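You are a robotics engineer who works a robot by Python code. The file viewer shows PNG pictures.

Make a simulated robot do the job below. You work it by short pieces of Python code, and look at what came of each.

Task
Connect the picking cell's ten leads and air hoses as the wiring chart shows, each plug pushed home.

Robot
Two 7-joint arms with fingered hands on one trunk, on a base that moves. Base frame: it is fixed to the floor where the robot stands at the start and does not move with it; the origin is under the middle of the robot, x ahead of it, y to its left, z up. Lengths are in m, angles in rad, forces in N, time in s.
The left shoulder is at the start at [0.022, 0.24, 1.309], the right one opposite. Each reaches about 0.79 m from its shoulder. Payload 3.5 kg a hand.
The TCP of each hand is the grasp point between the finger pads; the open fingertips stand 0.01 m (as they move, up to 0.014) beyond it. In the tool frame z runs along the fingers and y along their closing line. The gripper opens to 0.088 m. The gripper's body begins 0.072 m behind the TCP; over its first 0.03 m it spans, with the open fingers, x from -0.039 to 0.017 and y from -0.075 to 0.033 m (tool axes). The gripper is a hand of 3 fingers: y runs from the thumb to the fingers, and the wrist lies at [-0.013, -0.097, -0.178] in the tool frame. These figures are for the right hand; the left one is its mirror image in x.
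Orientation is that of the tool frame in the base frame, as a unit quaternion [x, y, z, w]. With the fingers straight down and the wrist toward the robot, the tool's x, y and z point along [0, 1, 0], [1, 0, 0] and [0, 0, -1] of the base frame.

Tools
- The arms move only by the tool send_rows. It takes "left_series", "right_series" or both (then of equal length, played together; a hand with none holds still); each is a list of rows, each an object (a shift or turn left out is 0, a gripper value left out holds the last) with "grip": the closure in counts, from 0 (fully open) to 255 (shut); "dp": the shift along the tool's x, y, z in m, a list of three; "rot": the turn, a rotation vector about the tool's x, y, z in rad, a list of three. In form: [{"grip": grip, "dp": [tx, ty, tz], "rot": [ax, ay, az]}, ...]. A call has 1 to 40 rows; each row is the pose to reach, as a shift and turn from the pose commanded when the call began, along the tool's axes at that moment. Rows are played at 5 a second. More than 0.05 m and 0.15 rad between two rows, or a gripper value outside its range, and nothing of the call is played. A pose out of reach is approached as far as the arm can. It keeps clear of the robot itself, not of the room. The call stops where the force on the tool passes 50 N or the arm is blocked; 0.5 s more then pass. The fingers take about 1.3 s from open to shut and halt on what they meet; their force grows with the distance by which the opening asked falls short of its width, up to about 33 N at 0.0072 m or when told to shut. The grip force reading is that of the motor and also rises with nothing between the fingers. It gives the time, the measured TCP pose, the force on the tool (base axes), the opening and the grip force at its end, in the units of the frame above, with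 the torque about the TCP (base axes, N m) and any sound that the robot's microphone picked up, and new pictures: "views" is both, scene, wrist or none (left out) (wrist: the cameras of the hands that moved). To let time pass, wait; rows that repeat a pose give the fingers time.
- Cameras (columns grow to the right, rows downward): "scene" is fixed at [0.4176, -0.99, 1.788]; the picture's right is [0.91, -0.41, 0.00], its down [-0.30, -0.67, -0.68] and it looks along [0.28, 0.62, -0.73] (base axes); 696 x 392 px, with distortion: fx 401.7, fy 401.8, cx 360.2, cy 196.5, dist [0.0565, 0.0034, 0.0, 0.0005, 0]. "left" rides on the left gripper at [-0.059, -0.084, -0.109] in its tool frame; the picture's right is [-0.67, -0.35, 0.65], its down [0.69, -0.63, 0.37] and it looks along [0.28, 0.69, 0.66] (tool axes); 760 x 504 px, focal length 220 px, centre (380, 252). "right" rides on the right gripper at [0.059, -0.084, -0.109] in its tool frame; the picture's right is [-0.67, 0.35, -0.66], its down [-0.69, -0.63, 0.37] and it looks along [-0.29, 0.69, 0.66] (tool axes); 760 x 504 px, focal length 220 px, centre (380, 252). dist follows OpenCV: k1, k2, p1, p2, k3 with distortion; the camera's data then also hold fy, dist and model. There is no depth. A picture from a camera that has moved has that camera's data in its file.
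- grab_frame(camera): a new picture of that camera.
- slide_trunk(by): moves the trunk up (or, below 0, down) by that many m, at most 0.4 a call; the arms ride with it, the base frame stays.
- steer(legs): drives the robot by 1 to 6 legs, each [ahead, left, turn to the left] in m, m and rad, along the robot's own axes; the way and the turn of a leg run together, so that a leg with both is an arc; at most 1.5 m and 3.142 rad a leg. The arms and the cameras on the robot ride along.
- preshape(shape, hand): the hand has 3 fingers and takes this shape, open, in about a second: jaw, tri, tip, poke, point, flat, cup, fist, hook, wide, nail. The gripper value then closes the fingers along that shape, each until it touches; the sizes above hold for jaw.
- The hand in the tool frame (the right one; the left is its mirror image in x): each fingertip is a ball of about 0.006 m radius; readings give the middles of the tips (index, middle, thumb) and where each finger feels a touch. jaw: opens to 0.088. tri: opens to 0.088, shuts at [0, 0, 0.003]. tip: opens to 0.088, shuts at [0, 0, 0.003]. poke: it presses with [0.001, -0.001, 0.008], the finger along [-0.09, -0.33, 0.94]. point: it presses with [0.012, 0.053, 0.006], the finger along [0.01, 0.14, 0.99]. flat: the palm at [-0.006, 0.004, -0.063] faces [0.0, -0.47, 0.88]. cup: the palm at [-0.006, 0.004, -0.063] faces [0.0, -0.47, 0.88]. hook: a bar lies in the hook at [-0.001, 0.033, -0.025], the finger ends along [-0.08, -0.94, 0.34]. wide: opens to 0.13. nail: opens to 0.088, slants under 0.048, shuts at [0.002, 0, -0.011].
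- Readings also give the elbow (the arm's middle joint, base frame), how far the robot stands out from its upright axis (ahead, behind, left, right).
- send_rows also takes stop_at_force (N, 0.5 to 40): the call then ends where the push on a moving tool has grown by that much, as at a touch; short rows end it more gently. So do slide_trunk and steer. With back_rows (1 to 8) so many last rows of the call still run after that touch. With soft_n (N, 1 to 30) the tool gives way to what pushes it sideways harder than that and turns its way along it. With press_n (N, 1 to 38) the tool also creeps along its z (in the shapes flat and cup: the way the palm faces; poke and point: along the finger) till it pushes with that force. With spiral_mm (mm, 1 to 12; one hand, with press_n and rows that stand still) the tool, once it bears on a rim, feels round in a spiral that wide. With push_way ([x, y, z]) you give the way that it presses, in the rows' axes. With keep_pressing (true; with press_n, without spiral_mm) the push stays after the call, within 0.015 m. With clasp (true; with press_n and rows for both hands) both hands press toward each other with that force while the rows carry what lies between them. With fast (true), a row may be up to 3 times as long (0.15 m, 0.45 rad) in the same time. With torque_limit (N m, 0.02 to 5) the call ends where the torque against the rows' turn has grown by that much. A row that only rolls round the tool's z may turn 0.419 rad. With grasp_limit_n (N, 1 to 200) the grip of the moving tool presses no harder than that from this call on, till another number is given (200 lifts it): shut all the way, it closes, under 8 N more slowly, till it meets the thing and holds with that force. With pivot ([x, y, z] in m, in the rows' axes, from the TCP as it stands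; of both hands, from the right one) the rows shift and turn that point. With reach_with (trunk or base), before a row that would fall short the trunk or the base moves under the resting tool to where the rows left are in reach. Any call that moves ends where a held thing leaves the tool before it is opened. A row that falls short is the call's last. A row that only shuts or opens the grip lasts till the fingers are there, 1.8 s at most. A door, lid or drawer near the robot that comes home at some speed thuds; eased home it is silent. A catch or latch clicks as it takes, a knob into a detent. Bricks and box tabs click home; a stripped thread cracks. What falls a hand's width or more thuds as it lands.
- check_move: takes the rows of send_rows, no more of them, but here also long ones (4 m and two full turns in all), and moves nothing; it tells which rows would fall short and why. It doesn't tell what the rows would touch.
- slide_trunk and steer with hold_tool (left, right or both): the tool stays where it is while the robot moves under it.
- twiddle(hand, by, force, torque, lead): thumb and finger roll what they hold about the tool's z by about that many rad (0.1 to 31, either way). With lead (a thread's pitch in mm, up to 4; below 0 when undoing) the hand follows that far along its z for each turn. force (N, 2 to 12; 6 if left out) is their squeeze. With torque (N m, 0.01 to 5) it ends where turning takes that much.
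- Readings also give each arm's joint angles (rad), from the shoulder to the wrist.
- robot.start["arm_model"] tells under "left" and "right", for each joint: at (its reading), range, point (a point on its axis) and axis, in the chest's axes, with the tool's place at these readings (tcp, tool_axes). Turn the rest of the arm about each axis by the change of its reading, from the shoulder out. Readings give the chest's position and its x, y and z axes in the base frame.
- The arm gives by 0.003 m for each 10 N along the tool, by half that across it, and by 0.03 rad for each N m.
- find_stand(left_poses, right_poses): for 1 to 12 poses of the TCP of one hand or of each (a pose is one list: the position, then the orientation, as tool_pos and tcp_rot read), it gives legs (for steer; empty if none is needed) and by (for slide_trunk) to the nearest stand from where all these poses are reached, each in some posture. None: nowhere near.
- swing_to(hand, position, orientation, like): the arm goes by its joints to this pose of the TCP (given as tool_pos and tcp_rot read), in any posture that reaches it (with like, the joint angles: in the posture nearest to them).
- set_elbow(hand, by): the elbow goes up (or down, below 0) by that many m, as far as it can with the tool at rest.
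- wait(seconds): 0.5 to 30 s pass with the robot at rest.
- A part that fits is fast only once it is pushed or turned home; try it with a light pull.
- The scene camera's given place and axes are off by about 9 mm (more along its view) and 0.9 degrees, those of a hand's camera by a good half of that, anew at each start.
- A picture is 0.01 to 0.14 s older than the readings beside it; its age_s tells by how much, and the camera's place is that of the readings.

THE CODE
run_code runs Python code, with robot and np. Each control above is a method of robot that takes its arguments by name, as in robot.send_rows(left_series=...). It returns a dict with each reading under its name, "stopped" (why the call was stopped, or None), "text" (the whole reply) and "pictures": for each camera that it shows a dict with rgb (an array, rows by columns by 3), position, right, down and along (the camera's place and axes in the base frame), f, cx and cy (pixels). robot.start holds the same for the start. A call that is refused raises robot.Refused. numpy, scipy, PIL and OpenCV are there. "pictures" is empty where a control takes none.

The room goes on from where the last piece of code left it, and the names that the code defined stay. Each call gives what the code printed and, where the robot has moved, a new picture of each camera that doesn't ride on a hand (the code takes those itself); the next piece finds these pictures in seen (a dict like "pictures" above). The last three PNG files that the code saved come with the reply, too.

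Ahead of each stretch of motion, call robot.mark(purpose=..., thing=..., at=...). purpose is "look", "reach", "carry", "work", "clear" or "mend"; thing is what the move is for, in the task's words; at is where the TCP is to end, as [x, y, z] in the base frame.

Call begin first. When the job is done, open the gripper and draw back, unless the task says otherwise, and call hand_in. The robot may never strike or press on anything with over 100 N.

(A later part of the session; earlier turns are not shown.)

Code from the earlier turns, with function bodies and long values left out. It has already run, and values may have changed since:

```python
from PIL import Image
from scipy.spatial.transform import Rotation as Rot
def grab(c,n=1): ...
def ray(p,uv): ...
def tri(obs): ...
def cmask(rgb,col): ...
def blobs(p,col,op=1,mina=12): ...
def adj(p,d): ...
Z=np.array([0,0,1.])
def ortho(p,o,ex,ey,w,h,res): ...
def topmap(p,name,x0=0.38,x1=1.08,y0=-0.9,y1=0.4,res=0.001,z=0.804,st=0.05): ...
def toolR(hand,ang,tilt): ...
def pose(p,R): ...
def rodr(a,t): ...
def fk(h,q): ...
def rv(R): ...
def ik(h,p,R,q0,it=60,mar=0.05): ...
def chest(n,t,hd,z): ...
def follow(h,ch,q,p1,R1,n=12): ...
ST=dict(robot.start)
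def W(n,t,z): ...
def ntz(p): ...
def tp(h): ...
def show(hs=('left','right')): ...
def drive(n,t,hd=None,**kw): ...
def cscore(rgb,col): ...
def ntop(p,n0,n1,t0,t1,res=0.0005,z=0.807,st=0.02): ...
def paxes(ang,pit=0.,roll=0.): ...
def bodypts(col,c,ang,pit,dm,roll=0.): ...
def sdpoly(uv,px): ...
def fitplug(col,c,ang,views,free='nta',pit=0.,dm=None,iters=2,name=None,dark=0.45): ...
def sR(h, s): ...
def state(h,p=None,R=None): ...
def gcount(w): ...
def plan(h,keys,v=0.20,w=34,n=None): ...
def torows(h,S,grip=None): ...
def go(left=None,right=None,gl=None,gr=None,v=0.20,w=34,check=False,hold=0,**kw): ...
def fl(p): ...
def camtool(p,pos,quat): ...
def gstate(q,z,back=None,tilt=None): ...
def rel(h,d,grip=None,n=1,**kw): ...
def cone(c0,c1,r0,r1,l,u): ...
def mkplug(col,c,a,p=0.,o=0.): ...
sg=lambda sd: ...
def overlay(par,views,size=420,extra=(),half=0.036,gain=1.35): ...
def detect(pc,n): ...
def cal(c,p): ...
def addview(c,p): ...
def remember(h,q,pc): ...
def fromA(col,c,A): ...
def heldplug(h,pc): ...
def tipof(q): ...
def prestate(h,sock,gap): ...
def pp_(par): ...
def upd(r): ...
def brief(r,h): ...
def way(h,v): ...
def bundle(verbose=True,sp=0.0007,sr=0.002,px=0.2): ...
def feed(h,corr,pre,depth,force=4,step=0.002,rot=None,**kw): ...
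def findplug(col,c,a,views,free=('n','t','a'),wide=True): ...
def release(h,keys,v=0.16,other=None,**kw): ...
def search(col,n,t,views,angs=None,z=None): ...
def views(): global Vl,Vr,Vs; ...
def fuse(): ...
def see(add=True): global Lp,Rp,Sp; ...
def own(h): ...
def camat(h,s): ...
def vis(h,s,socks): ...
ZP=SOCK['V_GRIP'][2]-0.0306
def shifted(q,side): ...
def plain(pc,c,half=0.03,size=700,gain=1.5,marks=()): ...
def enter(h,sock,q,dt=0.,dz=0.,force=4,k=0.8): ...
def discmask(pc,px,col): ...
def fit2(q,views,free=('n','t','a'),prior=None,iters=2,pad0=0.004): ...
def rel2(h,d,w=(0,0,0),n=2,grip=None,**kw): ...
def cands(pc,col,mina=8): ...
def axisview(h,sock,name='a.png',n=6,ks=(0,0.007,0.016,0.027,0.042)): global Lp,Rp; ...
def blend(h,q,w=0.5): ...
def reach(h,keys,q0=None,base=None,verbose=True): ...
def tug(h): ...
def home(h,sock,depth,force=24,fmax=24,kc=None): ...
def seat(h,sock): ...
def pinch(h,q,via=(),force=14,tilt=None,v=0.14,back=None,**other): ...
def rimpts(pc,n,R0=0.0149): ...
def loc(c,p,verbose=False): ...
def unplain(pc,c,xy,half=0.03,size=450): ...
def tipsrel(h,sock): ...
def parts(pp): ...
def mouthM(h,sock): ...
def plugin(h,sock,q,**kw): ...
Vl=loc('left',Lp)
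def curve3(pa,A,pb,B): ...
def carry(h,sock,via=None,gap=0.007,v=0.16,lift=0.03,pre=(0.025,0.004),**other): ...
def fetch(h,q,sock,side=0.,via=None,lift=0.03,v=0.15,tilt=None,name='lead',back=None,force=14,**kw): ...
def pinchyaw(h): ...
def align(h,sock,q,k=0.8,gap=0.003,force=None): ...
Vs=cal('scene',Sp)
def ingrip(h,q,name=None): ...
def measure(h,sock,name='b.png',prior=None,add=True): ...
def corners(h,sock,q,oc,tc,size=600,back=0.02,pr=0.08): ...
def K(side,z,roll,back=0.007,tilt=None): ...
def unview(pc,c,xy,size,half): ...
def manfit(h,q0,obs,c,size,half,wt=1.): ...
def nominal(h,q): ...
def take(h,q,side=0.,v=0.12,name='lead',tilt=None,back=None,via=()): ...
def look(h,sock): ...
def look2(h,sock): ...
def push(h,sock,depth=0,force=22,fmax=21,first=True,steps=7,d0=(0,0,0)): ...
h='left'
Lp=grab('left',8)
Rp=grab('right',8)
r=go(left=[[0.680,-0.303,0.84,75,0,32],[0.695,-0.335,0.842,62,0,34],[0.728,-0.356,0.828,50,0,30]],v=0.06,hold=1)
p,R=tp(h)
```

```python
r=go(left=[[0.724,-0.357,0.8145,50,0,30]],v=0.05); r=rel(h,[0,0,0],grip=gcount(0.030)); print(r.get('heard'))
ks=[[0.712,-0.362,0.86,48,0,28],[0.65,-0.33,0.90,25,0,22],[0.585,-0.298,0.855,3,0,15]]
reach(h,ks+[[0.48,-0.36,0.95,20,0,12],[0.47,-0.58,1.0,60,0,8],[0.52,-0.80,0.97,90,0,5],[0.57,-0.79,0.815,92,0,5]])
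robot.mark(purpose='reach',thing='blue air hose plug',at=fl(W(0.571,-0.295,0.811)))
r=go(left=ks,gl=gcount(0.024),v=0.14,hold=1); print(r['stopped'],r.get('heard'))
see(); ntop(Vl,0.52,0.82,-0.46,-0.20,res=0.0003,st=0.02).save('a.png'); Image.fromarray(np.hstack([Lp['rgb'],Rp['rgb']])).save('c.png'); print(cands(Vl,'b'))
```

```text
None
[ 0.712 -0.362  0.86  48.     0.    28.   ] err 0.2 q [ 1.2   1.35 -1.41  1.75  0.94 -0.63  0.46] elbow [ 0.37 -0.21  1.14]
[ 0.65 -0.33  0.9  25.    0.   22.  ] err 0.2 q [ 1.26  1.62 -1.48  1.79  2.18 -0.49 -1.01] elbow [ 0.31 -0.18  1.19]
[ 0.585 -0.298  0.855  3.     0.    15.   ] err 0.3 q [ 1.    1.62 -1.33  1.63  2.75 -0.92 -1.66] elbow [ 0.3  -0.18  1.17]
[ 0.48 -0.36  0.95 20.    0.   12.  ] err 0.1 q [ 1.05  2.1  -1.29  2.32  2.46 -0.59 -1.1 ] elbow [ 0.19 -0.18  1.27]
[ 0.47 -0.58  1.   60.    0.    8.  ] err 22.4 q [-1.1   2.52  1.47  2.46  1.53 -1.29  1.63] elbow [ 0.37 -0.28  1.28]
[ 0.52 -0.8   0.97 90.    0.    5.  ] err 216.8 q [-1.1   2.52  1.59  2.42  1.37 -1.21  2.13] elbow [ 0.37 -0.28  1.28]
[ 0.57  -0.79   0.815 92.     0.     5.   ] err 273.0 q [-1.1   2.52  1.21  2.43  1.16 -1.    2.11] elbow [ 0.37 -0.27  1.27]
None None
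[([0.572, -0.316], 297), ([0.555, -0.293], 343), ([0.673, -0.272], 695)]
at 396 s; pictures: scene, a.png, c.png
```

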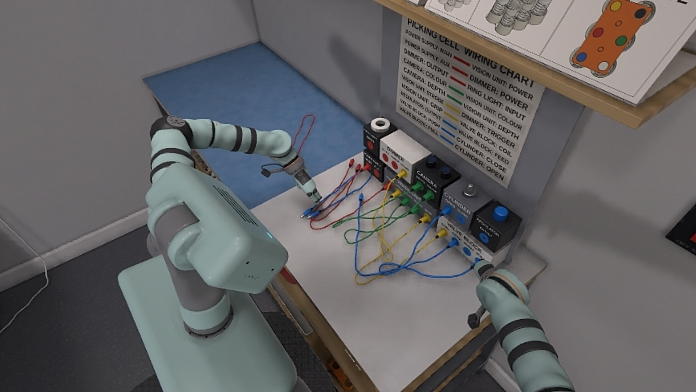

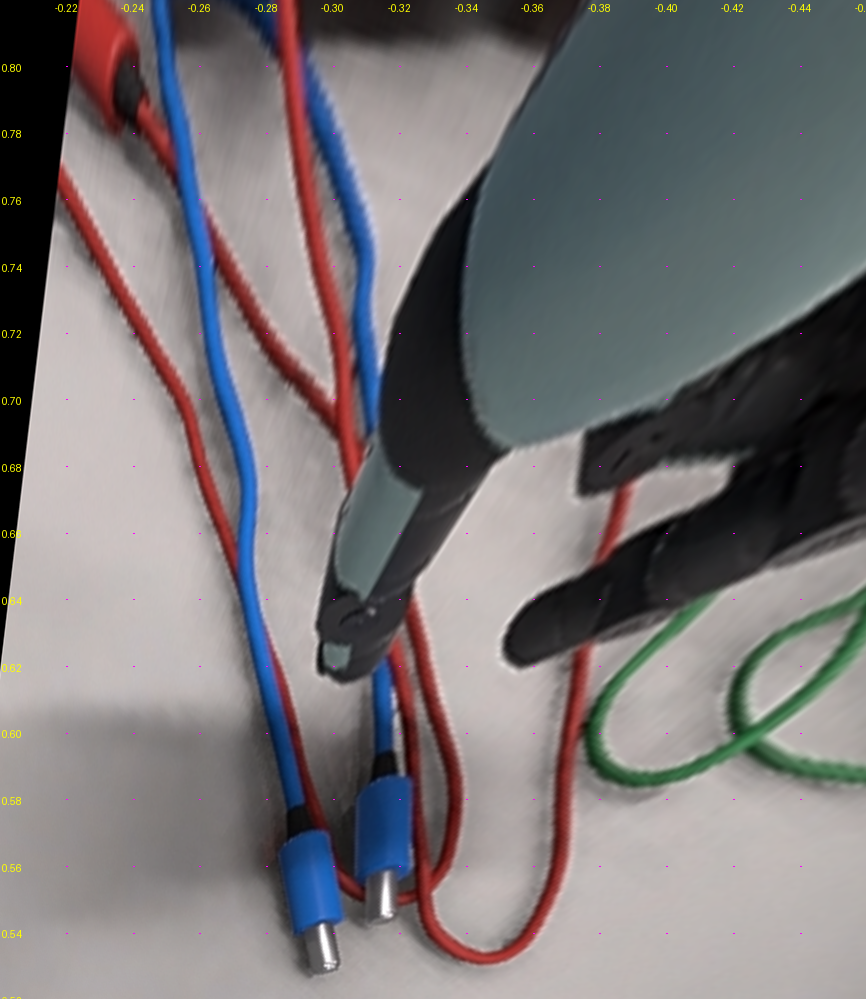

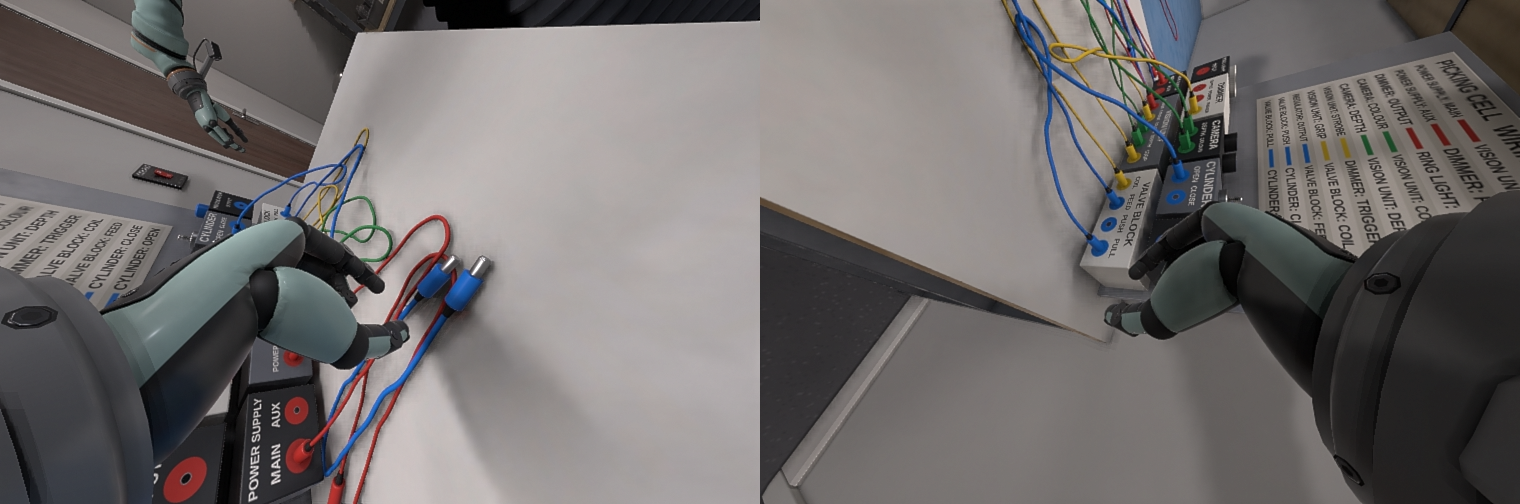

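```python
q=fit2(mkplug('b',W(0.557,-0.293,ZP),np.radians(-169)),[Vl],pad0=0.003); print(pp_(q)); overlay(q,[Vl],size=500).save('a.png'); show(('left',))
for tl,keys in ((15,[[0.557,-0.293,0.812,11,0,15],[0.54,-0.30,0.87,15,0,15],[0.52,-0.38,0.95,35,0,12],[0.53,-0.58,0.99,65,0,8],[0.55,-0.79,0.96,88,0,5],[0.57,-0.79,0.815,92,0,5]]),):
    r=go(left=keys,check=True)
reach(h,keys)
```

```text
n 0.5555 t -0.2935 z 0.8060 a -168.3 p 0.0 o 0.0 rms 0.090 nv 1
left ntz [ 0.5841 -0.2988  0.8547] F [-0.7 -0.2  0.6] w 0.0252 gf 0.2 elb [ 0.29 -0.18  1.17] q [ 1.    1.63 -1.34  1.64  2.76 -0.91 -1.67]
base [ 0.129 -0.703] 12.4 chest z 1.1481 t 395.6 stopped None
24 rows: every row is in reach
left fingertips at the last pose, as now bent (base frame): [[0.745, -0.642, 0.81], [0.723, -0.645, 0.853], [0.71, -0.651, 0.811]]
[ 0.557 -0.293  0.812 11.     0.    15.   ] err 0.1 q [ 0.88  1.64 -1.37  1.71  2.74 -0.66 -1.76] elbow [ 0.28 -0.17  1.17]
[ 0.54 -0.3   0.87 15.    0.   15.  ] err 0.2 q [ 0.95  1.82 -1.37  1.91  2.67 -0.62 -1.59] elbow [ 0.25 -0.17  1.21]
[ 0.52 -0.38  0.95 35.    0.   12.  ] err 0.2 q [ 1.1   1.96 -1.26  2.34  1.8  -0.53 -0.24] elbow [ 0.22 -0.17  1.25]
[ 0.53 -0.58  0.99 65.    0.    8.  ] err 0.2 q [ 0.86  0.59 -0.46  2.45  1.9  -2.79  1.91] elbow [ 0.42 -0.34  0.97]
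[ 0.55 -0.79  0.96 88.    0.    5.  ] err 0.1 q [ 1.36  0.14 -1.03  1.81  1.72 -2.75  2.62] elbow [ 0.48 -0.52  1.05]
[ 0.57  -0.79   0.815 92.     0.     5.   ] err 0.0 q [ 1.13  0.1  -1.21  1.57  1.05 -2.17  2.24] elbow [ 0.45 -0.51  0.98]
at 396 s; pictures: scene, a.png
```

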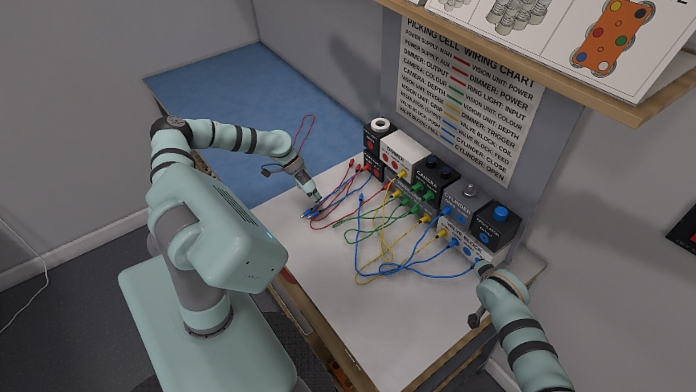

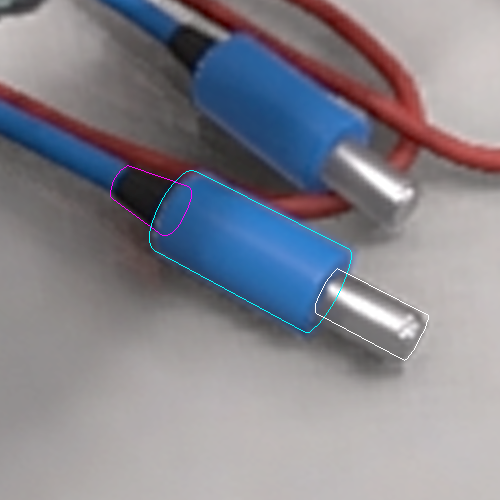

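```python
qr=mkplug('b',q['c'],q['a']+np.pi)
def KK(side,z): return gstate(shifted(qr,side),z,back=0.0,tilt=15)
r=go(left=[KK(0.005,0.832),KK(0.005,0.8135),KK(0.011,0.812),KK(0.018,0.811)],v=0.08,hold=1); f=ntz(ST[h+'_ft_force']); print(r['stopped'],f.round(1),ST.get(h+'_touch'),state(h).round(4))
see(add=False); q1=fit2(shifted(q,-0.012),[Vl],pad0=0.004,iters=3); print(pp_(q1)); overlay(q1,[Vl],size=500).save('a.png')
```

```text
None [-0.1  1.   0.3] None [ 0.5512 -0.2744  0.8107 11.5804  0.3219 14.9872]
n 0.5550 t -0.2809 z 0.8060 a -177.1 p 0.0 o 0.0 rms 0.137 nv 1
at 397 s; pictures: scene, a.png
```

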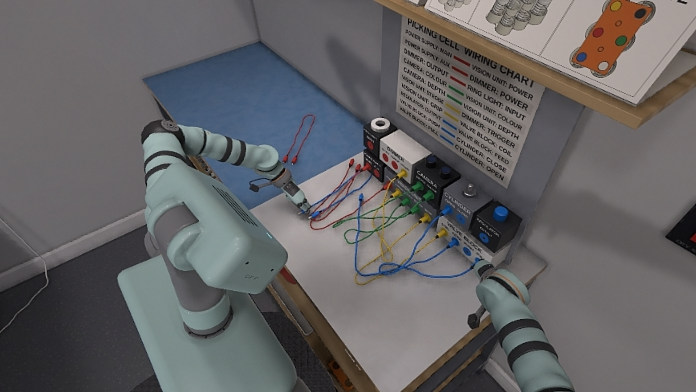

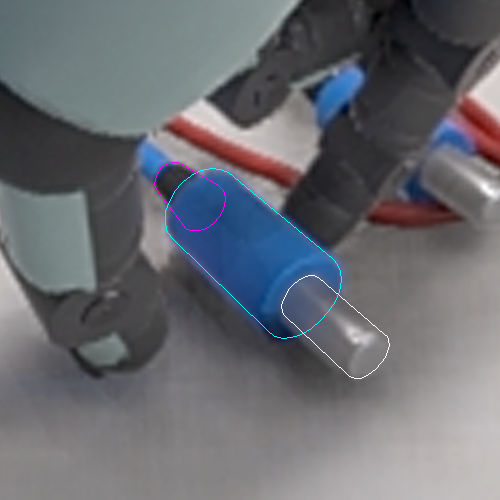

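```python
r=go(left=[[0.5565,-0.2775,0.8105,2,0,15]],v=0.05,w=25)
r=upd(robot.send_rows(**{h+'_series':[{}]*2},press_n=2.5,push_way=way(h,-Z))); print('pressed',state(h).round(4),ntz(ST[h+'_ft_force']).round(1),ST.get(h+'_touch'))
r=upd(robot.send_rows(**{h+'_series':[{'grip':255}]*3},grasp_limit_n=14)); ft=ST[h+'_fingertips']; print('shut',ST[h+'_gripper_force'],ft[::2],ST.get(h+'_touch'),r['stopped'])
see(add=False); Image.fromarray(plain(Vl,tp(h)[0],half=0.04,size=400)).save('a.png')
if ft[0][1]-ft[2][1]>0.018 and abs(ft[0][0]-ft[2][0])<0.004:
    robot.mark(purpose='carry',thing='blue air hose to the right end of the bench',at=fl(W(0.565,-0.775,0.815)))
    r=go(left=[[0.545,-0.28,0.86,6,0,15],[0.515,-0.36,0.94,30,0,12],[0.52,-0.57,0.985,64,0,8],[0.545,-0.765,0.965,86,0,5]],v=0.15); print(r['stopped'],ntz(ST[h+'_ft_force']).round(1),ST[h+'_fingertips'][::2],r.get('heard'),state(h).round(3))
    see(add=False); Image.fromarray(np.hstack([Lp['rgb'],Rp['rgb']])).save('c.png'); Image.fromarray(plain(Vs,W(0.62,-0.5,0.82),half=0.3,size=800)).save('b.png')
```

```text
pressed [ 0.5573 -0.2767  0.8117  2.1568 -0.0896 15.0555] [-1.   0.4  2.6] [[-0.0017, 0.0204, 0.0101], None, [-0.0032, -0.0211, 0.0102]]
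shut 14.0 [[-0.0001, 0.0107, 0.0037], [0.0005, -0.0108, 0.0022]] [[-0.0009, 0.0096, 0.007], None, [0.0003, -0.0078, 0.0026]] None
None [-0.4  0.3  0.4] [[-0.0005, 0.0103, 0.003], [0.0005, -0.0108, 0.0022]] None [ 0.521 -0.577  0.983 65.018  0.287  7.879]
at 406 s; pictures: scene, a.png, c.png, b.png
```

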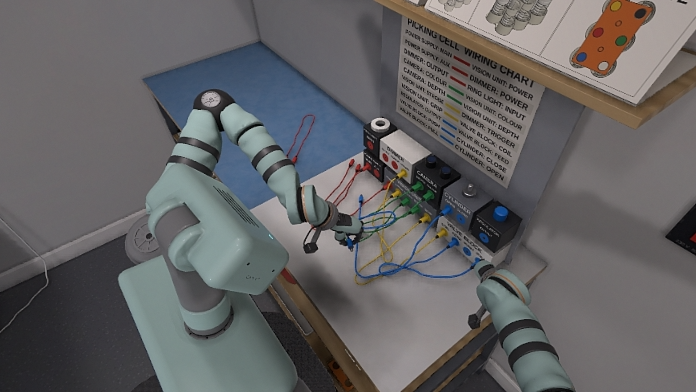

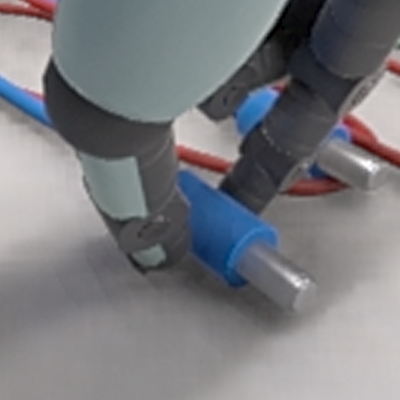

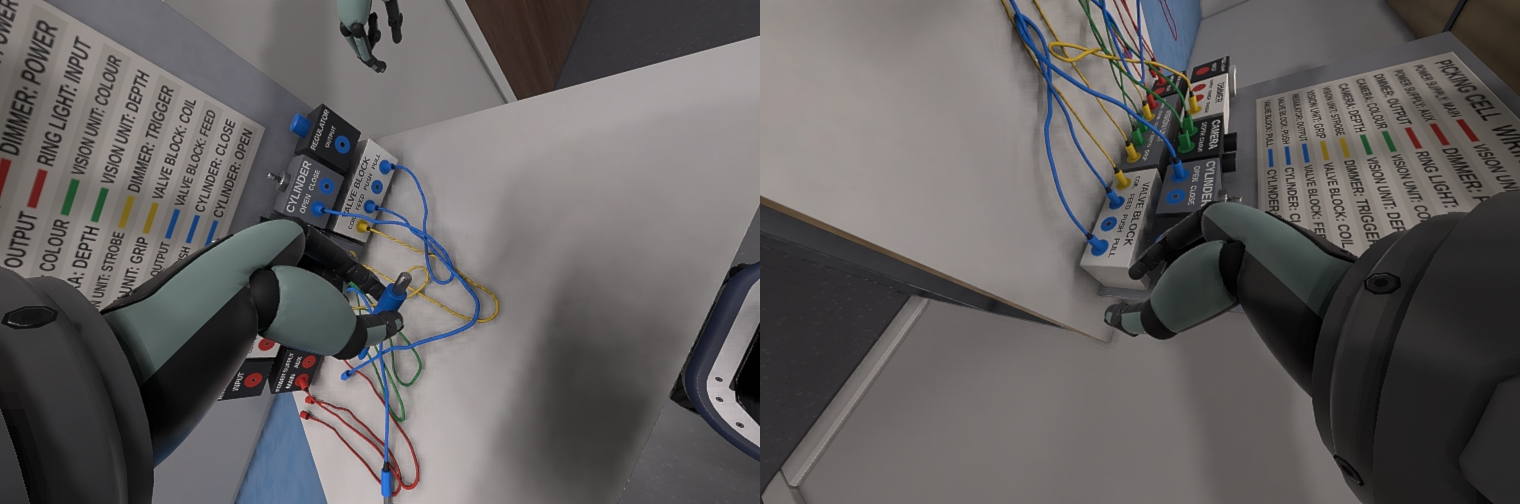

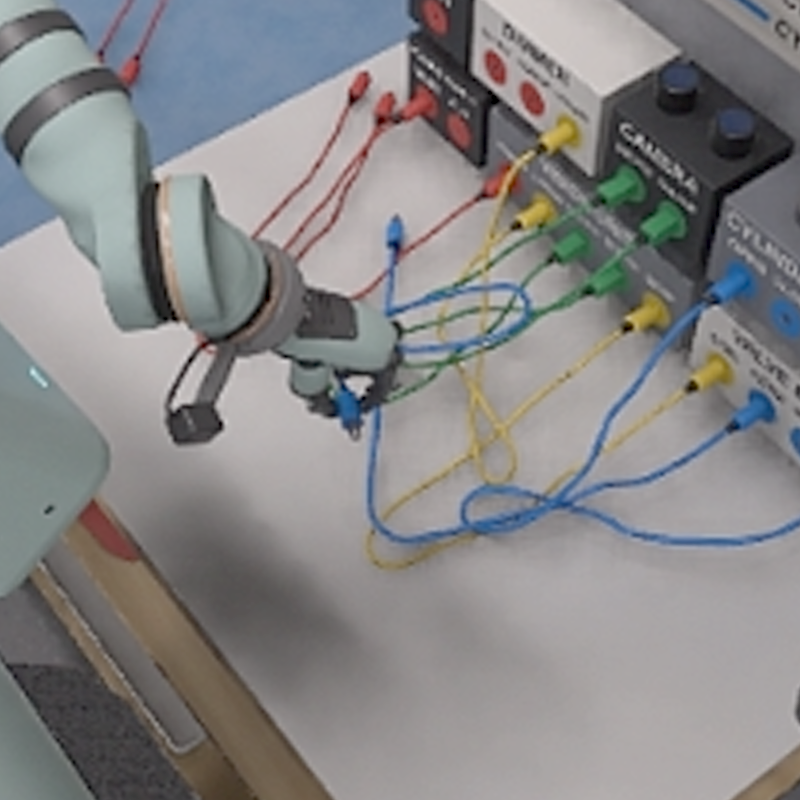

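```python
print(r['text']); show(('left',))
go(left=[[0.545,-0.765,0.965,86,0,5]],check=True)
```

```text
clock: 405.6
left_tool_pos: [0.6336, -0.4503, 0.9827]
left_tcp_rot: [0.778, 0.625, 0.052, -0.045]
left_ft_force: [-0.5, 0.2, 0.4]
left_ft_torque: [0.0, -0.02, -0.02]
left_width: 0.0095
left_gripper_force: 6.1
left_shape: tip
left_fingertips: [[-0.0005, 0.0103, 0.003], [0.0065, -0.0019, -0.0496], [0.0005, -0.0108, 0.0022]]
left_touch: [[-0.0002, 0.0068, 0.0031], -, [-0.0008, -0.0068, 0.0024]]
left_joint angles: [-1.175, 2.564, 1.412, 2.382, 1.367, -1.274, 1.709]
left_elbow: [0.4349, -0.1951, 1.2666]
left hand out of reach, approached as far as the arm can: row 15 (row 15: joint 1, 2 at its end (1 is at the shoulder); short by 0.016 m and 0.035 rad)
right_tool_pos: [0.8876, -0.6829, 0.9604]
right_tcp_rot: [0.063, 0.964, -0.015, 0.257]
right_ft_force: [0.3, -0.5, 0.5]
right_ft_torque: [-0.03, 0.0, -0.03]
right_width: 0.0239
right_gripper_force: 0.1
right_shape: tip
right_fingertips: [[0.0001, 0.018, 0.0034], [-0.0071, -0.0028, -0.0392], [0.0, -0.0193, 0.0031]]
right_joint angles: [1.538, 1.175, -1.452, 1.827, 1.382, -0.698, 0.01]
right_elbow: [0.6632, -1.0186, 1.1872]
left joints allow a turn about the tool's z of: [1.222, 0.0]
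trunk travel left (down, up): [-0.222, 0.233]
robot x, y, heading: [0.2783, -0.6578, 0.217]
stands out: [0.605, 0.255, 0.49, 0.511]
chest position: [0.2954, -0.6527, 1.1478]
chest axes: [[0.9657, 0.2165, -0.1433], [-0.2188, 0.9758, 0.0001], [0.1398, 0.0313, 0.9897]]
left ntz [ 0.5204 -0.5767  0.9819] F [-0.4  0.3  0.4] w 0.0095 gf 6.1 elb [ 0.38 -0.28  1.27] q [-1.18  2.56  1.41  2.38  1.37 -1.27  1.71]
base [ 0.129 -0.703] 12.4 chest z 1.1478 t 405.6 stopped None
7 rows: left hand would fall short: row 1, 2, 3, 4, 5, 6, 7 (row 1: joint 1, 2 at its end (1 is at the shoulder); short by 0.012 m and 0.017 rad; another posture of the arm reaches the last pose; with reach_with the robot looks for a place from which the rows are in reach)
left fingertips at the last pose, as now bent (base frame): [[0.708, -0.627, 0.963], [0.696, -0.627, 1.017], [0.687, -0.63, 0.964]]
at 406 s; pictures: scene
```

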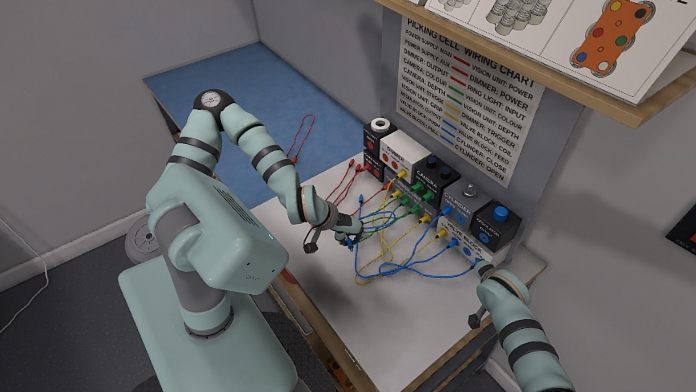

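```python
c=np.array(ST['chest position']);C=np.array(ST['chest axes']).T; q0=np.array(ST['left_joint angles'])
def nullpath(h,q0,sgn,n=400,st=0.02):
    x0,R0,_,_=fk(h,q0); q=q0.copy(); prev=None; out=[]
    for i in range(n):
        x,Rx,P,Ax=fk(h,q); J=np.r_[np.cross(Ax,x-P).T,0.25*Ax.T]; v=np.linalg.svd(J)[2][-1]
        if prev is None:
            v=v*np.sign((C@(fk(h,q+0.01*v)[2][3]-P[3]))[2])*sgn
        elif v@prev<0: v=-v
        prev=v; q=q+st*v; x,Rx,P,Ax=fk(h,q); e=np.r_[x0-x,0.25*rv(R0@Rx.T)]; q=q+np.linalg.pinv(J)@e
        out.append((q.copy(),ntz(c+C@P[3])))
    return out
for q_,e_ in nullpath('left',q0,-1)[::16]: print(q_.round(2),e_.round(3))
qt=np.array([1.36,0.14,-1.03,1.81,1.72,-2.75,2.62])
for u in np.linspace(0,1,11):
    x,Rx,P,_=fk('left',q0+u*(qt-q0)); print(state('left',c+C@x,C@Rx).round(2),ntz(c+C@P[3]).round(2))
```

```text
[-1.19  2.56  1.42  2.38  1.37 -1.28  1.71] [ 0.385 -0.281  1.263]
[-1.39  2.56  1.63  2.38  1.39 -1.41  1.68] [ 0.389 -0.271  1.231]
[-1.6   2.58  1.83  2.38  1.4  -1.55  1.65] [ 0.391 -0.264  1.197]
[-1.8   2.62  2.03  2.39  1.42 -1.69  1.63] [ 0.391 -0.262  1.16 ]
[-1.99  2.7   2.22  2.4   1.44 -1.85  1.6 ] [ 0.389 -0.265  1.119]
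[-2.15  2.81  2.39  2.4   1.46 -2.02  1.58] [ 0.383 -0.277  1.075]
[-2.3   2.94  2.54  2.41  1.49 -2.22  1.56] [ 0.375 -0.297  1.029]
[-2.41  3.11  2.67  2.42  1.52 -2.43  1.54] [ 0.363 -0.329  0.986]
[-2.5   3.29  2.77  2.42  1.56 -2.66  1.53] [ 0.348 -0.369  0.95 ]
[-2.56  3.46  2.86  2.43  1.63 -2.89  1.54] [ 0.333 -0.413  0.925]
[-2.59  3.55  2.9   2.43  1.77 -3.12  1.66] [ 0.324 -0.439  0.916]
[-2.58  3.52  2.89  2.43  1.96 -3.28  1.86] [ 0.327 -0.43   0.919]
[-2.55  3.45  2.85  2.43  2.15 -3.41  2.07] [ 0.334 -0.41   0.927]
[-2.53  3.36  2.81  2.42  2.33 -3.53  2.27] [ 0.341 -0.388  0.938]
[-2.49  3.27  2.77  2.42  2.51 -3.65  2.48] [ 0.349 -0.365  0.953]
[-2.44  3.17  2.71  2.42  2.69 -3.77  2.69] [ 0.358 -0.343  0.972]
[-2.39  3.07  2.64  2.42  2.86 -3.9   2.89] [ 0.366 -0.321  0.995]
[-2.32  2.97  2.56  2.41  3.02 -4.03  3.08] [ 0.373 -0.302  1.022]
[-2.22  2.87  2.47  2.41  3.16 -4.17  3.26] [ 0.38  -0.285  1.053]
[-2.11  2.77  2.35  2.4   3.3  -4.31  3.43] [ 0.385 -0.273  1.087]
[-1.98  2.69  2.21  2.4   3.42 -4.45  3.59] [ 0.389 -0.265  1.122]
[-1.82  2.63  2.05  2.39  3.52 -4.58  3.73] [ 0.391 -0.262  1.156]
[-1.65  2.58  1.88  2.38  3.61 -4.7   3.86] [ 0.391 -0.263  1.189]
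[-1.46  2.56  1.69  2.38  3.69 -4.83  3.97] [ 0.39  -0.268  1.22 ]
[-1.27  2.56  1.51  2.38  3.77 -4.95  4.08] [ 0.387 -0.276  1.25 ]
[ 0.52 -0.58  0.98 64.98  0.23  7.75] [ 0.38 -0.28  1.27]
[ 0.58 -0.45  1.04 87.48 -8.36 14.94] [ 0.32 -0.24  1.29]
[  0.58  -0.33   1.07 109.86 -15.2   12.18] [ 0.26 -0.2   1.28]
[  0.56  -0.24   1.07 130.2  -14.79   3.93] [ 0.21 -0.17  1.23]
[  0.54  -0.2    1.02 143.91  -6.95  -3.43] [ 0.2  -0.16  1.16]
[  0.55  -0.22   0.96 148.81   4.36  -7.3 ] [ 0.22 -0.17  1.08]
[  0.58  -0.3    0.91 145.4   14.68  -8.72] [ 0.27 -0.2   1.02]
[  0.61  -0.42   0.88 135.11  20.57  -9.08] [ 0.34 -0.25  0.98]
[  0.62  -0.56   0.9  120.45  19.9   -7.99] [ 0.41 -0.33  0.98]
[  0.6   -0.68   0.93 104.3   12.37  -3.63] [ 0.46 -0.42  1.  ]
[ 0.55 -0.79  0.96 87.56 -0.5   5.52] [ 0.48 -0.52  1.05]
at 406 s; pictures: none, as the robot has not moved
```

```python
def track(h,keys,q0=None,mar=0.0,n=14):
    c=np.array(ST['chest position']);C=np.array(ST['chest axes']).T; q=np.array(ST[h+'_joint angles'] if q0 is None else q0); x,Rx,_,_=fk(h,q); prev=state(h,c+C@x,C@Rx); worst=0; jump=0
    for k in keys:
        k=np.array(k,float)
        for u in np.linspace(0,1,n)[1:]:
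            s_=prev+(k-prev)*u; q1,e=ik(h,C.T@(W(*s_[:3])-c),C.T@sR(h,s_),q,it=15,mar=mar); worst=max(worst,e); jump=max(jump,np.abs(q1-q).max()); q=q1
        prev=k
    return worst,jump,q,ntz(c+C@fk(h,q)[2][3])
for n_ in (0.52,0.58):
  for t_ in (-0.66,-0.72,-0.78):
    for hd_,tl in ((70,10),(90,10),(90,-10),(60,30),(90,30)):
        w_,j_,q_,e_=track('left',[[n_,t_,0.815,hd_,0,tl]]); 
        if w_<0.02: print(n_,t_,hd_,tl,round(w_*1000,1),round(j_,2),q_.round(2),e_.round(2))
```

```text
at 406 s; pictures: none, as the robot has not moved
```

```python
for k in ([0.52,-0.577,0.82,65,0,8],[0.52,-0.577,0.82,65,0,30],[0.52,-0.62,0.82,30,0,30],[0.5,-0.55,0.82,60,0,10]):
    w_,j_,q_,e_=track('left',[k]); print(k,round(w_*1000,1),round(j_,2),q_.round(2),e_.round(2))
print('min q2 over the elbow circle at candidate poses')
for k in ([0.52,-0.577,0.983,65,0,8],[0.52,-0.53,0.98,60,0,8],[0.52,-0.49,0.97,52,0,10],[0.52,-0.45,0.96,45,0,10],[0.52,-0.53,0.98,45,0,20],[0.52,-0.55,0.98,45,-25,20],[0.52,-0.57,0.98,50,-35,10],[0.50,-0.53,0.98,30,0,30],[0.50,-0.56,0.98,30,-20,30]):
    w_,j_,q_,e_=track('left',[k]); a=nullpath('left',q_,-1,n=60)+nullpath('left',q_,1,n=150); m=min(a,key=lambda x:abs(x[0][1]-1.9)); print(k,round(w_*1000,1),q_.round(2),e_.round(2),'| closest',m[0].round(2),m[1].round(2))
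```

```text
[0.52, -0.577, 0.82, 65, 0, 8] 96.9 0.11 [-1.15  2.56  0.85  2.36  0.58 -0.8   1.96] [ 0.38 -0.27  1.26]
[0.52, -0.577, 0.82, 65, 0, 30] 141.5 0.15 [-1.15  2.56  0.9   2.44  0.72 -1.12  1.83] [ 0.38 -0.28  1.26]
[0.52, -0.62, 0.82, 30, 0, 30] 137.5 0.14 [-1.15  2.56  0.86  2.4   0.27 -0.72  1.46] [ 0.38 -0.27  1.26]
[0.5, -0.55, 0.82, 60, 0, 10] 62.0 0.18 [-1.15  2.56  0.78  2.39  0.47 -0.82  1.96] [ 0.38 -0.27  1.25]
min q2 over the elbow circle at candidate poses
[0.52, -0.577, 0.983, 65, 0, 8] 4.2 [-1.15  2.57  1.38  2.38  1.35 -1.26  1.71] [ 0.38 -0.28  1.27] | closest [-1.35  2.56  1.58  2.38  1.37 -1.38  1.68] [ 0.39 -0.27  1.24]
[0.52, -0.53, 0.98, 60, 0, 8] 0.2 [-1.15  2.37  1.3   2.41  1.29 -1.07  1.43] [ 0.34 -0.24  1.27] | closest [-1.42  2.35  1.57  2.41  1.31 -1.18  1.39] [ 0.34 -0.23  1.24]
[0.52, -0.49, 0.97, 52, 0, 10] 0.2 [-1.15  2.22  1.2   2.41  1.24 -0.87  1.08] [ 0.3  -0.21  1.26] | closest [-1.52  2.2   1.58  2.4   1.27 -0.98  1.03] [ 0.3  -0.2   1.23]
[0.52, -0.45, 0.96, 45, 0, 10] 0.2 [-1.15  2.08  1.11  2.35  1.35 -0.67  0.63] [ 0.27 -0.19  1.25] | closest [-1.61  2.06  1.57  2.34  1.35 -0.75  0.6 ] [ 0.26 -0.19  1.23]
[0.52, -0.53, 0.98, 45, 0, 20] 0.3 [-1.15  2.38  1.28  2.46  1.16 -1.07  1.22] [ 0.34 -0.24  1.27] | closest [-1.43  2.36  1.56  2.46  1.19 -1.19  1.16] [ 0.34 -0.23  1.23]
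[0.52, -0.55, 0.98, 45, -25, 20] 24.3 [-1.15  2.38  0.98  2.5   0.18 -0.95  1.91] [ 0.34 -0.24  1.26] | closest [-1.74  2.31  1.57  2.49  0.31 -0.95  1.56] [ 0.33 -0.21  1.2 ]
[0.52, -0.57, 0.98, 50, -35, 10] 22.2 [-1.15  2.39  1.01  2.5  -0.15 -1.04  2.26] [ 0.35 -0.24  1.26] | closest [-1.71  2.32  1.57  2.49 -0.09 -0.93  1.91] [ 0.33 -0.21  1.2 ]
[0.5, -0.53, 0.98, 30, 0, 30] 18.4 [-1.15  2.34  1.24  2.5   1.02 -0.95  0.95] [ 0.34 -0.23  1.26] | closest [-1.49  2.32  1.57  2.5   1.07 -1.07  0.85] [ 0.33 -0.22  1.23]
[0.5, -0.56, 0.98, 30, -20, 30] 38.0 [-1.15  2.37  0.99  2.49  0.12 -0.78  1.63] [ 0.34 -0.24  1.26] | closest [-1.73  2.3   1.57  2.48  0.32 -0.78  1.23] [ 0.32 -0.21  1.2 ]
at 406 s; pictures: none, as the robot has not moved
```

```python
def swing(h,k,like):
    return upd(robot.swing_to(hand=h,position=[float(x) for x in W(*k[:3])],orientation=[float(x) for x in Rot.from_matrix(sR(h,k)).as_quat()],like=[float(x) for x in like]))
robot.mark(purpose='mend',thing='left arm posture, blue air hose in hand',at=fl(W(0.545,-0.72,0.98)))
done=False
for k,like in (([0.545,-0.72,0.98,80,0,8],[1.3,0.3,-1.0,2.0,1.6,-2.6,2.3]),([0.54,-0.60,0.99,70,0,10],[1.2,0.7,-0.9,2.3,1.6,-2.4,1.9]),([0.54,-0.48,0.99,62,0,10],[1.1,1.1,-0.8,2.35,1.6,-2.0,1.4])):
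    try:
        r=swing(h,k,like); done=True; print(k,r['text'][:900]); break
    except robot.Refused as e: print(k,'refused',e)
show(('left',)); print(ST[h+'_fingertips'])
see(add=False); Image.fromarray(np.hstack([Lp['rgb'],Rp['rgb']])).save('c.png'); Image.fromarray(plain(Vs,W(0.62,-0.5,0.82),half=0.3,size=800)).save('b.png')
```

```text
[0.545, -0.72, 0.98, 80, 0, 8] refused it found no way there; nothing moved
[0.54, -0.6, 0.99, 70, 0, 10] refused it found no way there; nothing moved
[0.54, -0.48, 0.99, 62, 0, 10] clock: 409.6
left_tool_pos: [0.6312, -0.3513, 0.9896]
left_tcp_rot: [0.794, 0.602, 0.069, -0.051]
left_ft_force: [0.2, 0.2, 0.0]
left_ft_torque: [-0.04, -0.02, -0.03]
left_width: 0.0035
left_gripper_force: 6.1
left_shape: tip
left_fingertips: [[-0.0007, 0.0068, 0.0038], [0.0065, -0.0019, -0.0496], [0.0071, -0.0113, 0.0021]]
left_touch: [[-0.0003, 0.0039, 0.0044], -, [0.0063, -0.0079, 0.0015]]
left_joint angles: [0.841, 1.379, -0.51, 2.484, 1.559, -1.627, 1.213]
left_elbow: [0.364, -0.1132, 1.1203]
right_tool_pos: [0.8878, -0.6826, 0.9603]
right_tcp_rot: [0.063, 0.964, -0.015, 0.257]
right_ft_force: [0.2, -0.6, 0.7]
right_ft_torque: [-0.01, 0.02, 0.0]
right_width: 0.0239
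right_gripper_force: 0.1
right_shape: tip
right_fingertips: [[0.0001, 0.018, 0.0034], [-0.0071, -0.0028, -0.0392], [0.0, -0.0193, 0.0031]]
right_joint angles: [1.546, 1.18, -1.45, 1.833, 1.391, -0.703, 0.01]
right_elbow: 
left ntz [ 0.5397 -0.4801  0.9896] F [0.2 0.2 0. ] w 0.0035 gf 6.1 elb [ 0.33 -0.19  1.12] q [ 0.84  1.38 -0.51  2.48  1.56 -1.63  1.21]
base [ 0.129 -0.703] 12.4 chest z 1.1444 t 409.6 stopped None
[[-0.0007, 0.0068, 0.0038], [0.0065, -0.0019, -0.0496], [0.0071, -0.0113, 0.0021]]
at 410 s; pictures: scene, c.png, b.png
```

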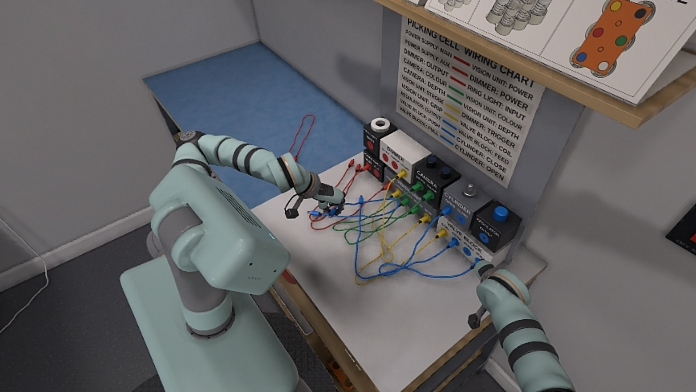

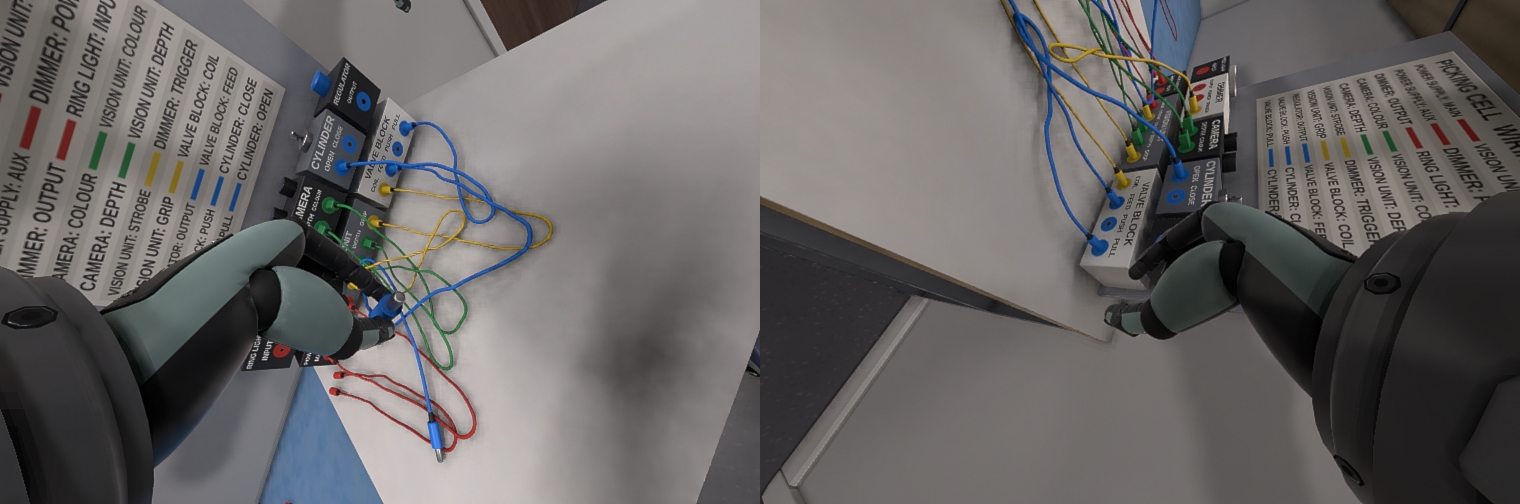

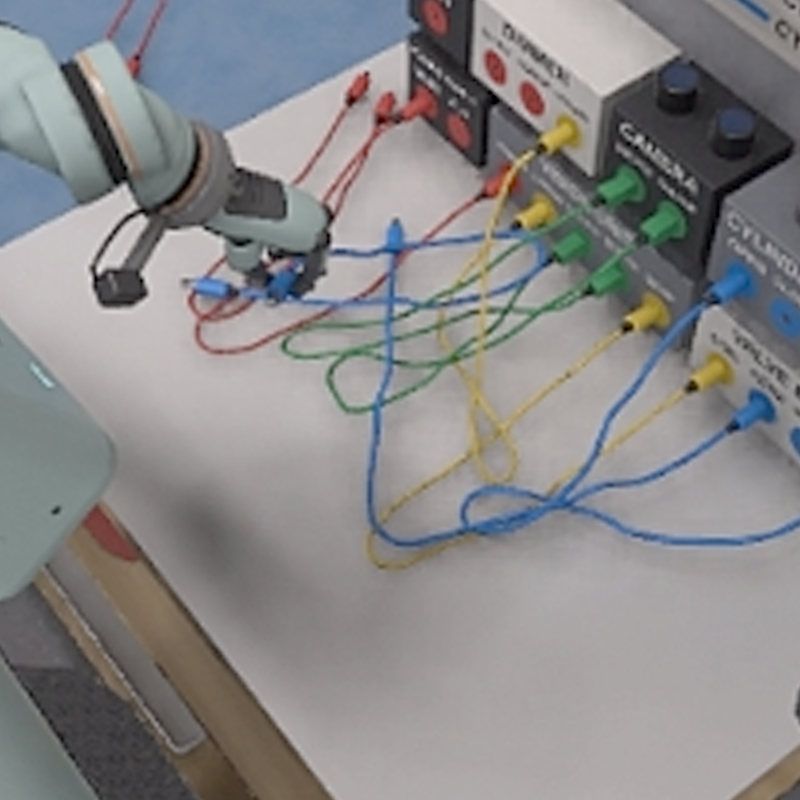

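```python
keys=[[0.548,-0.62,0.995,68,0,8],[0.545,-0.775,0.975,84,0,5]]
print(track(h,keys[:1],mar=0.03),track(h,keys,mar=0.03),track(h,keys+[[0.565,-0.775,0.815,90,0,5]],mar=0.03)); r=go(left=keys,check=True)
if 'every row is in reach' in r['text']:
    robot.mark(purpose='carry',thing='blue air hose to the right end of the bench',at=fl(W(0.565,-0.775,0.815)))
    r=go(left=keys,v=0.14); print(r['stopped'],ntz(ST[h+'_ft_force']).round(1),ST[h+'_fingertips'][::2],r.get('heard'),state(h).round(3)); show(('left',))
    see(add=False); Image.fromarray(np.hstack([Lp['rgb'],Rp['rgb']])).save('c.png'); Image.fromarray(plain(Vs,W(0.62,-0.5,0.82),half=0.3,size=800)).save('b.png')
```

```text
(np.float64(0.00028954831551952613), np.float64(0.08706198059654113), array([ 1.33370774,  0.86124742, -0.94706374,  2.35424328,  1.64398763,
       -2.13242575,  1.90645524]), array([ 0.46919147, -0.31511173,  1.10962289])) (np.float64(0.00028954831551952613), np.float64(0.08706198059654113), array([ 1.64784127,  0.34423505, -1.23831803,  1.91583602,  1.72265965,
       -2.28022264,  2.49112038]), array([ 0.51135594, -0.48767444,  1.13985529])) (np.float64(0.00028954831551952613), np.float64(0.08706198059654113), array([ 1.3401231 ,  0.22183565, -1.43155443,  1.6689739 ,  1.2181031 ,
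       -2.0296408 ,  2.37939989]), array([ 0.48557025, -0.49378682,  1.03288632]))
10 rows: every row is in reach
left fingertips at the last pose, as now bent (base frame): [[0.707, -0.638, 0.97], [0.698, -0.636, 1.025], [0.689, -0.632, 0.973]]
None [-0.3 -0.4  0.1] [[-0.0016, 0.0066, 0.0034], [0.0082, -0.0109, 0.0026]] None [ 0.546 -0.776  0.975 83.698  0.135  4.958]
left ntz [ 0.5456 -0.7758  0.9751] F [-0.3 -0.4  0.1] w 0.0 gf 6.5 elb [ 0.51 -0.49  1.15] q [ 1.66  0.36 -1.25  1.92  1.72 -2.25  2.48]
base [ 0.129 -0.703] 12.4 chest z 1.146 t 413.3 stopped None
at 414 s; pictures: scene, c.png, b.png
```

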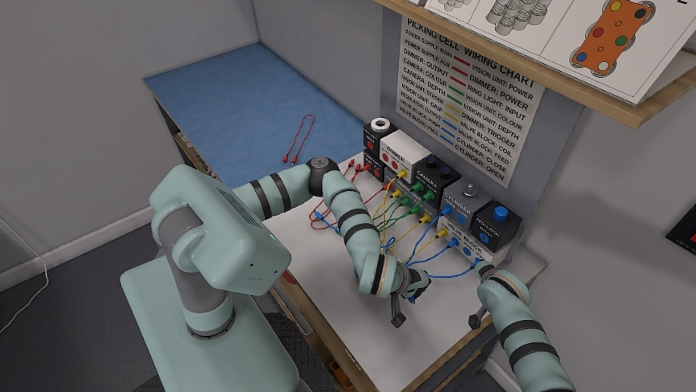

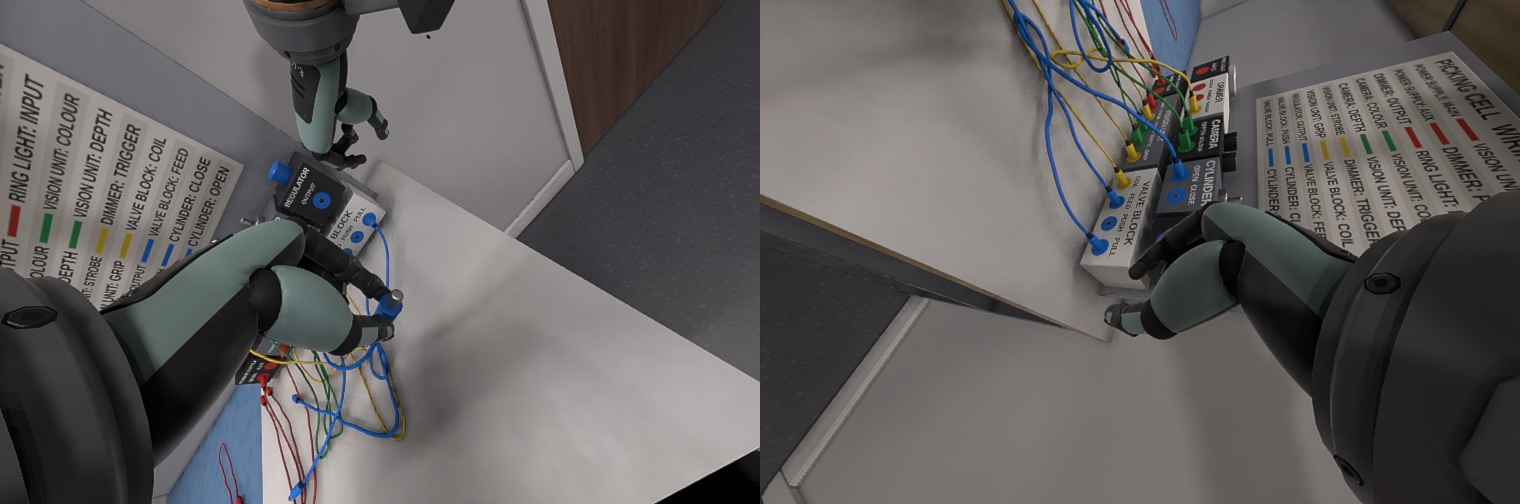

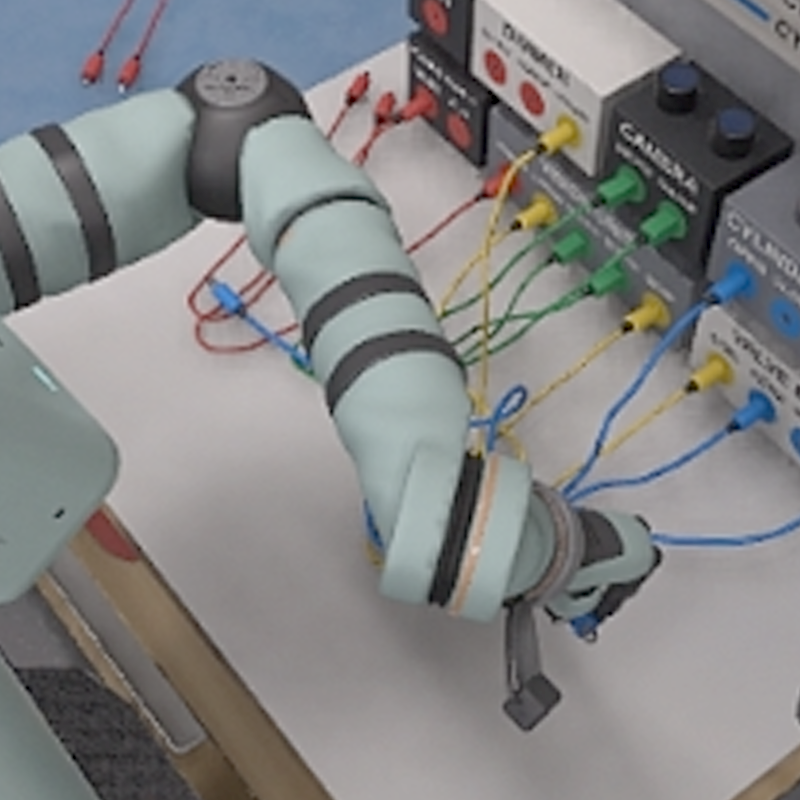

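```python
Lp=grab('left',6); Rp=grab('right',6); views()
a=Image.fromarray(Lp['rgb'][320:504,260:440]).resize((900,920),Image.BICUBIC); b=Image.fromarray(Rp['rgb'][0:138,270:405]).resize((900,920),Image.BICUBIC)
Image.fromarray(np.hstack([np.array(a),np.array(b)])).save('a.png'); print(ST[h+'_fingertips'])
```

```text
[[-0.0016, 0.0066, 0.0034], [0.0065, -0.0019, -0.0496], [0.0082, -0.0109, 0.0026]]
at 414 s; pictures: a.png
```

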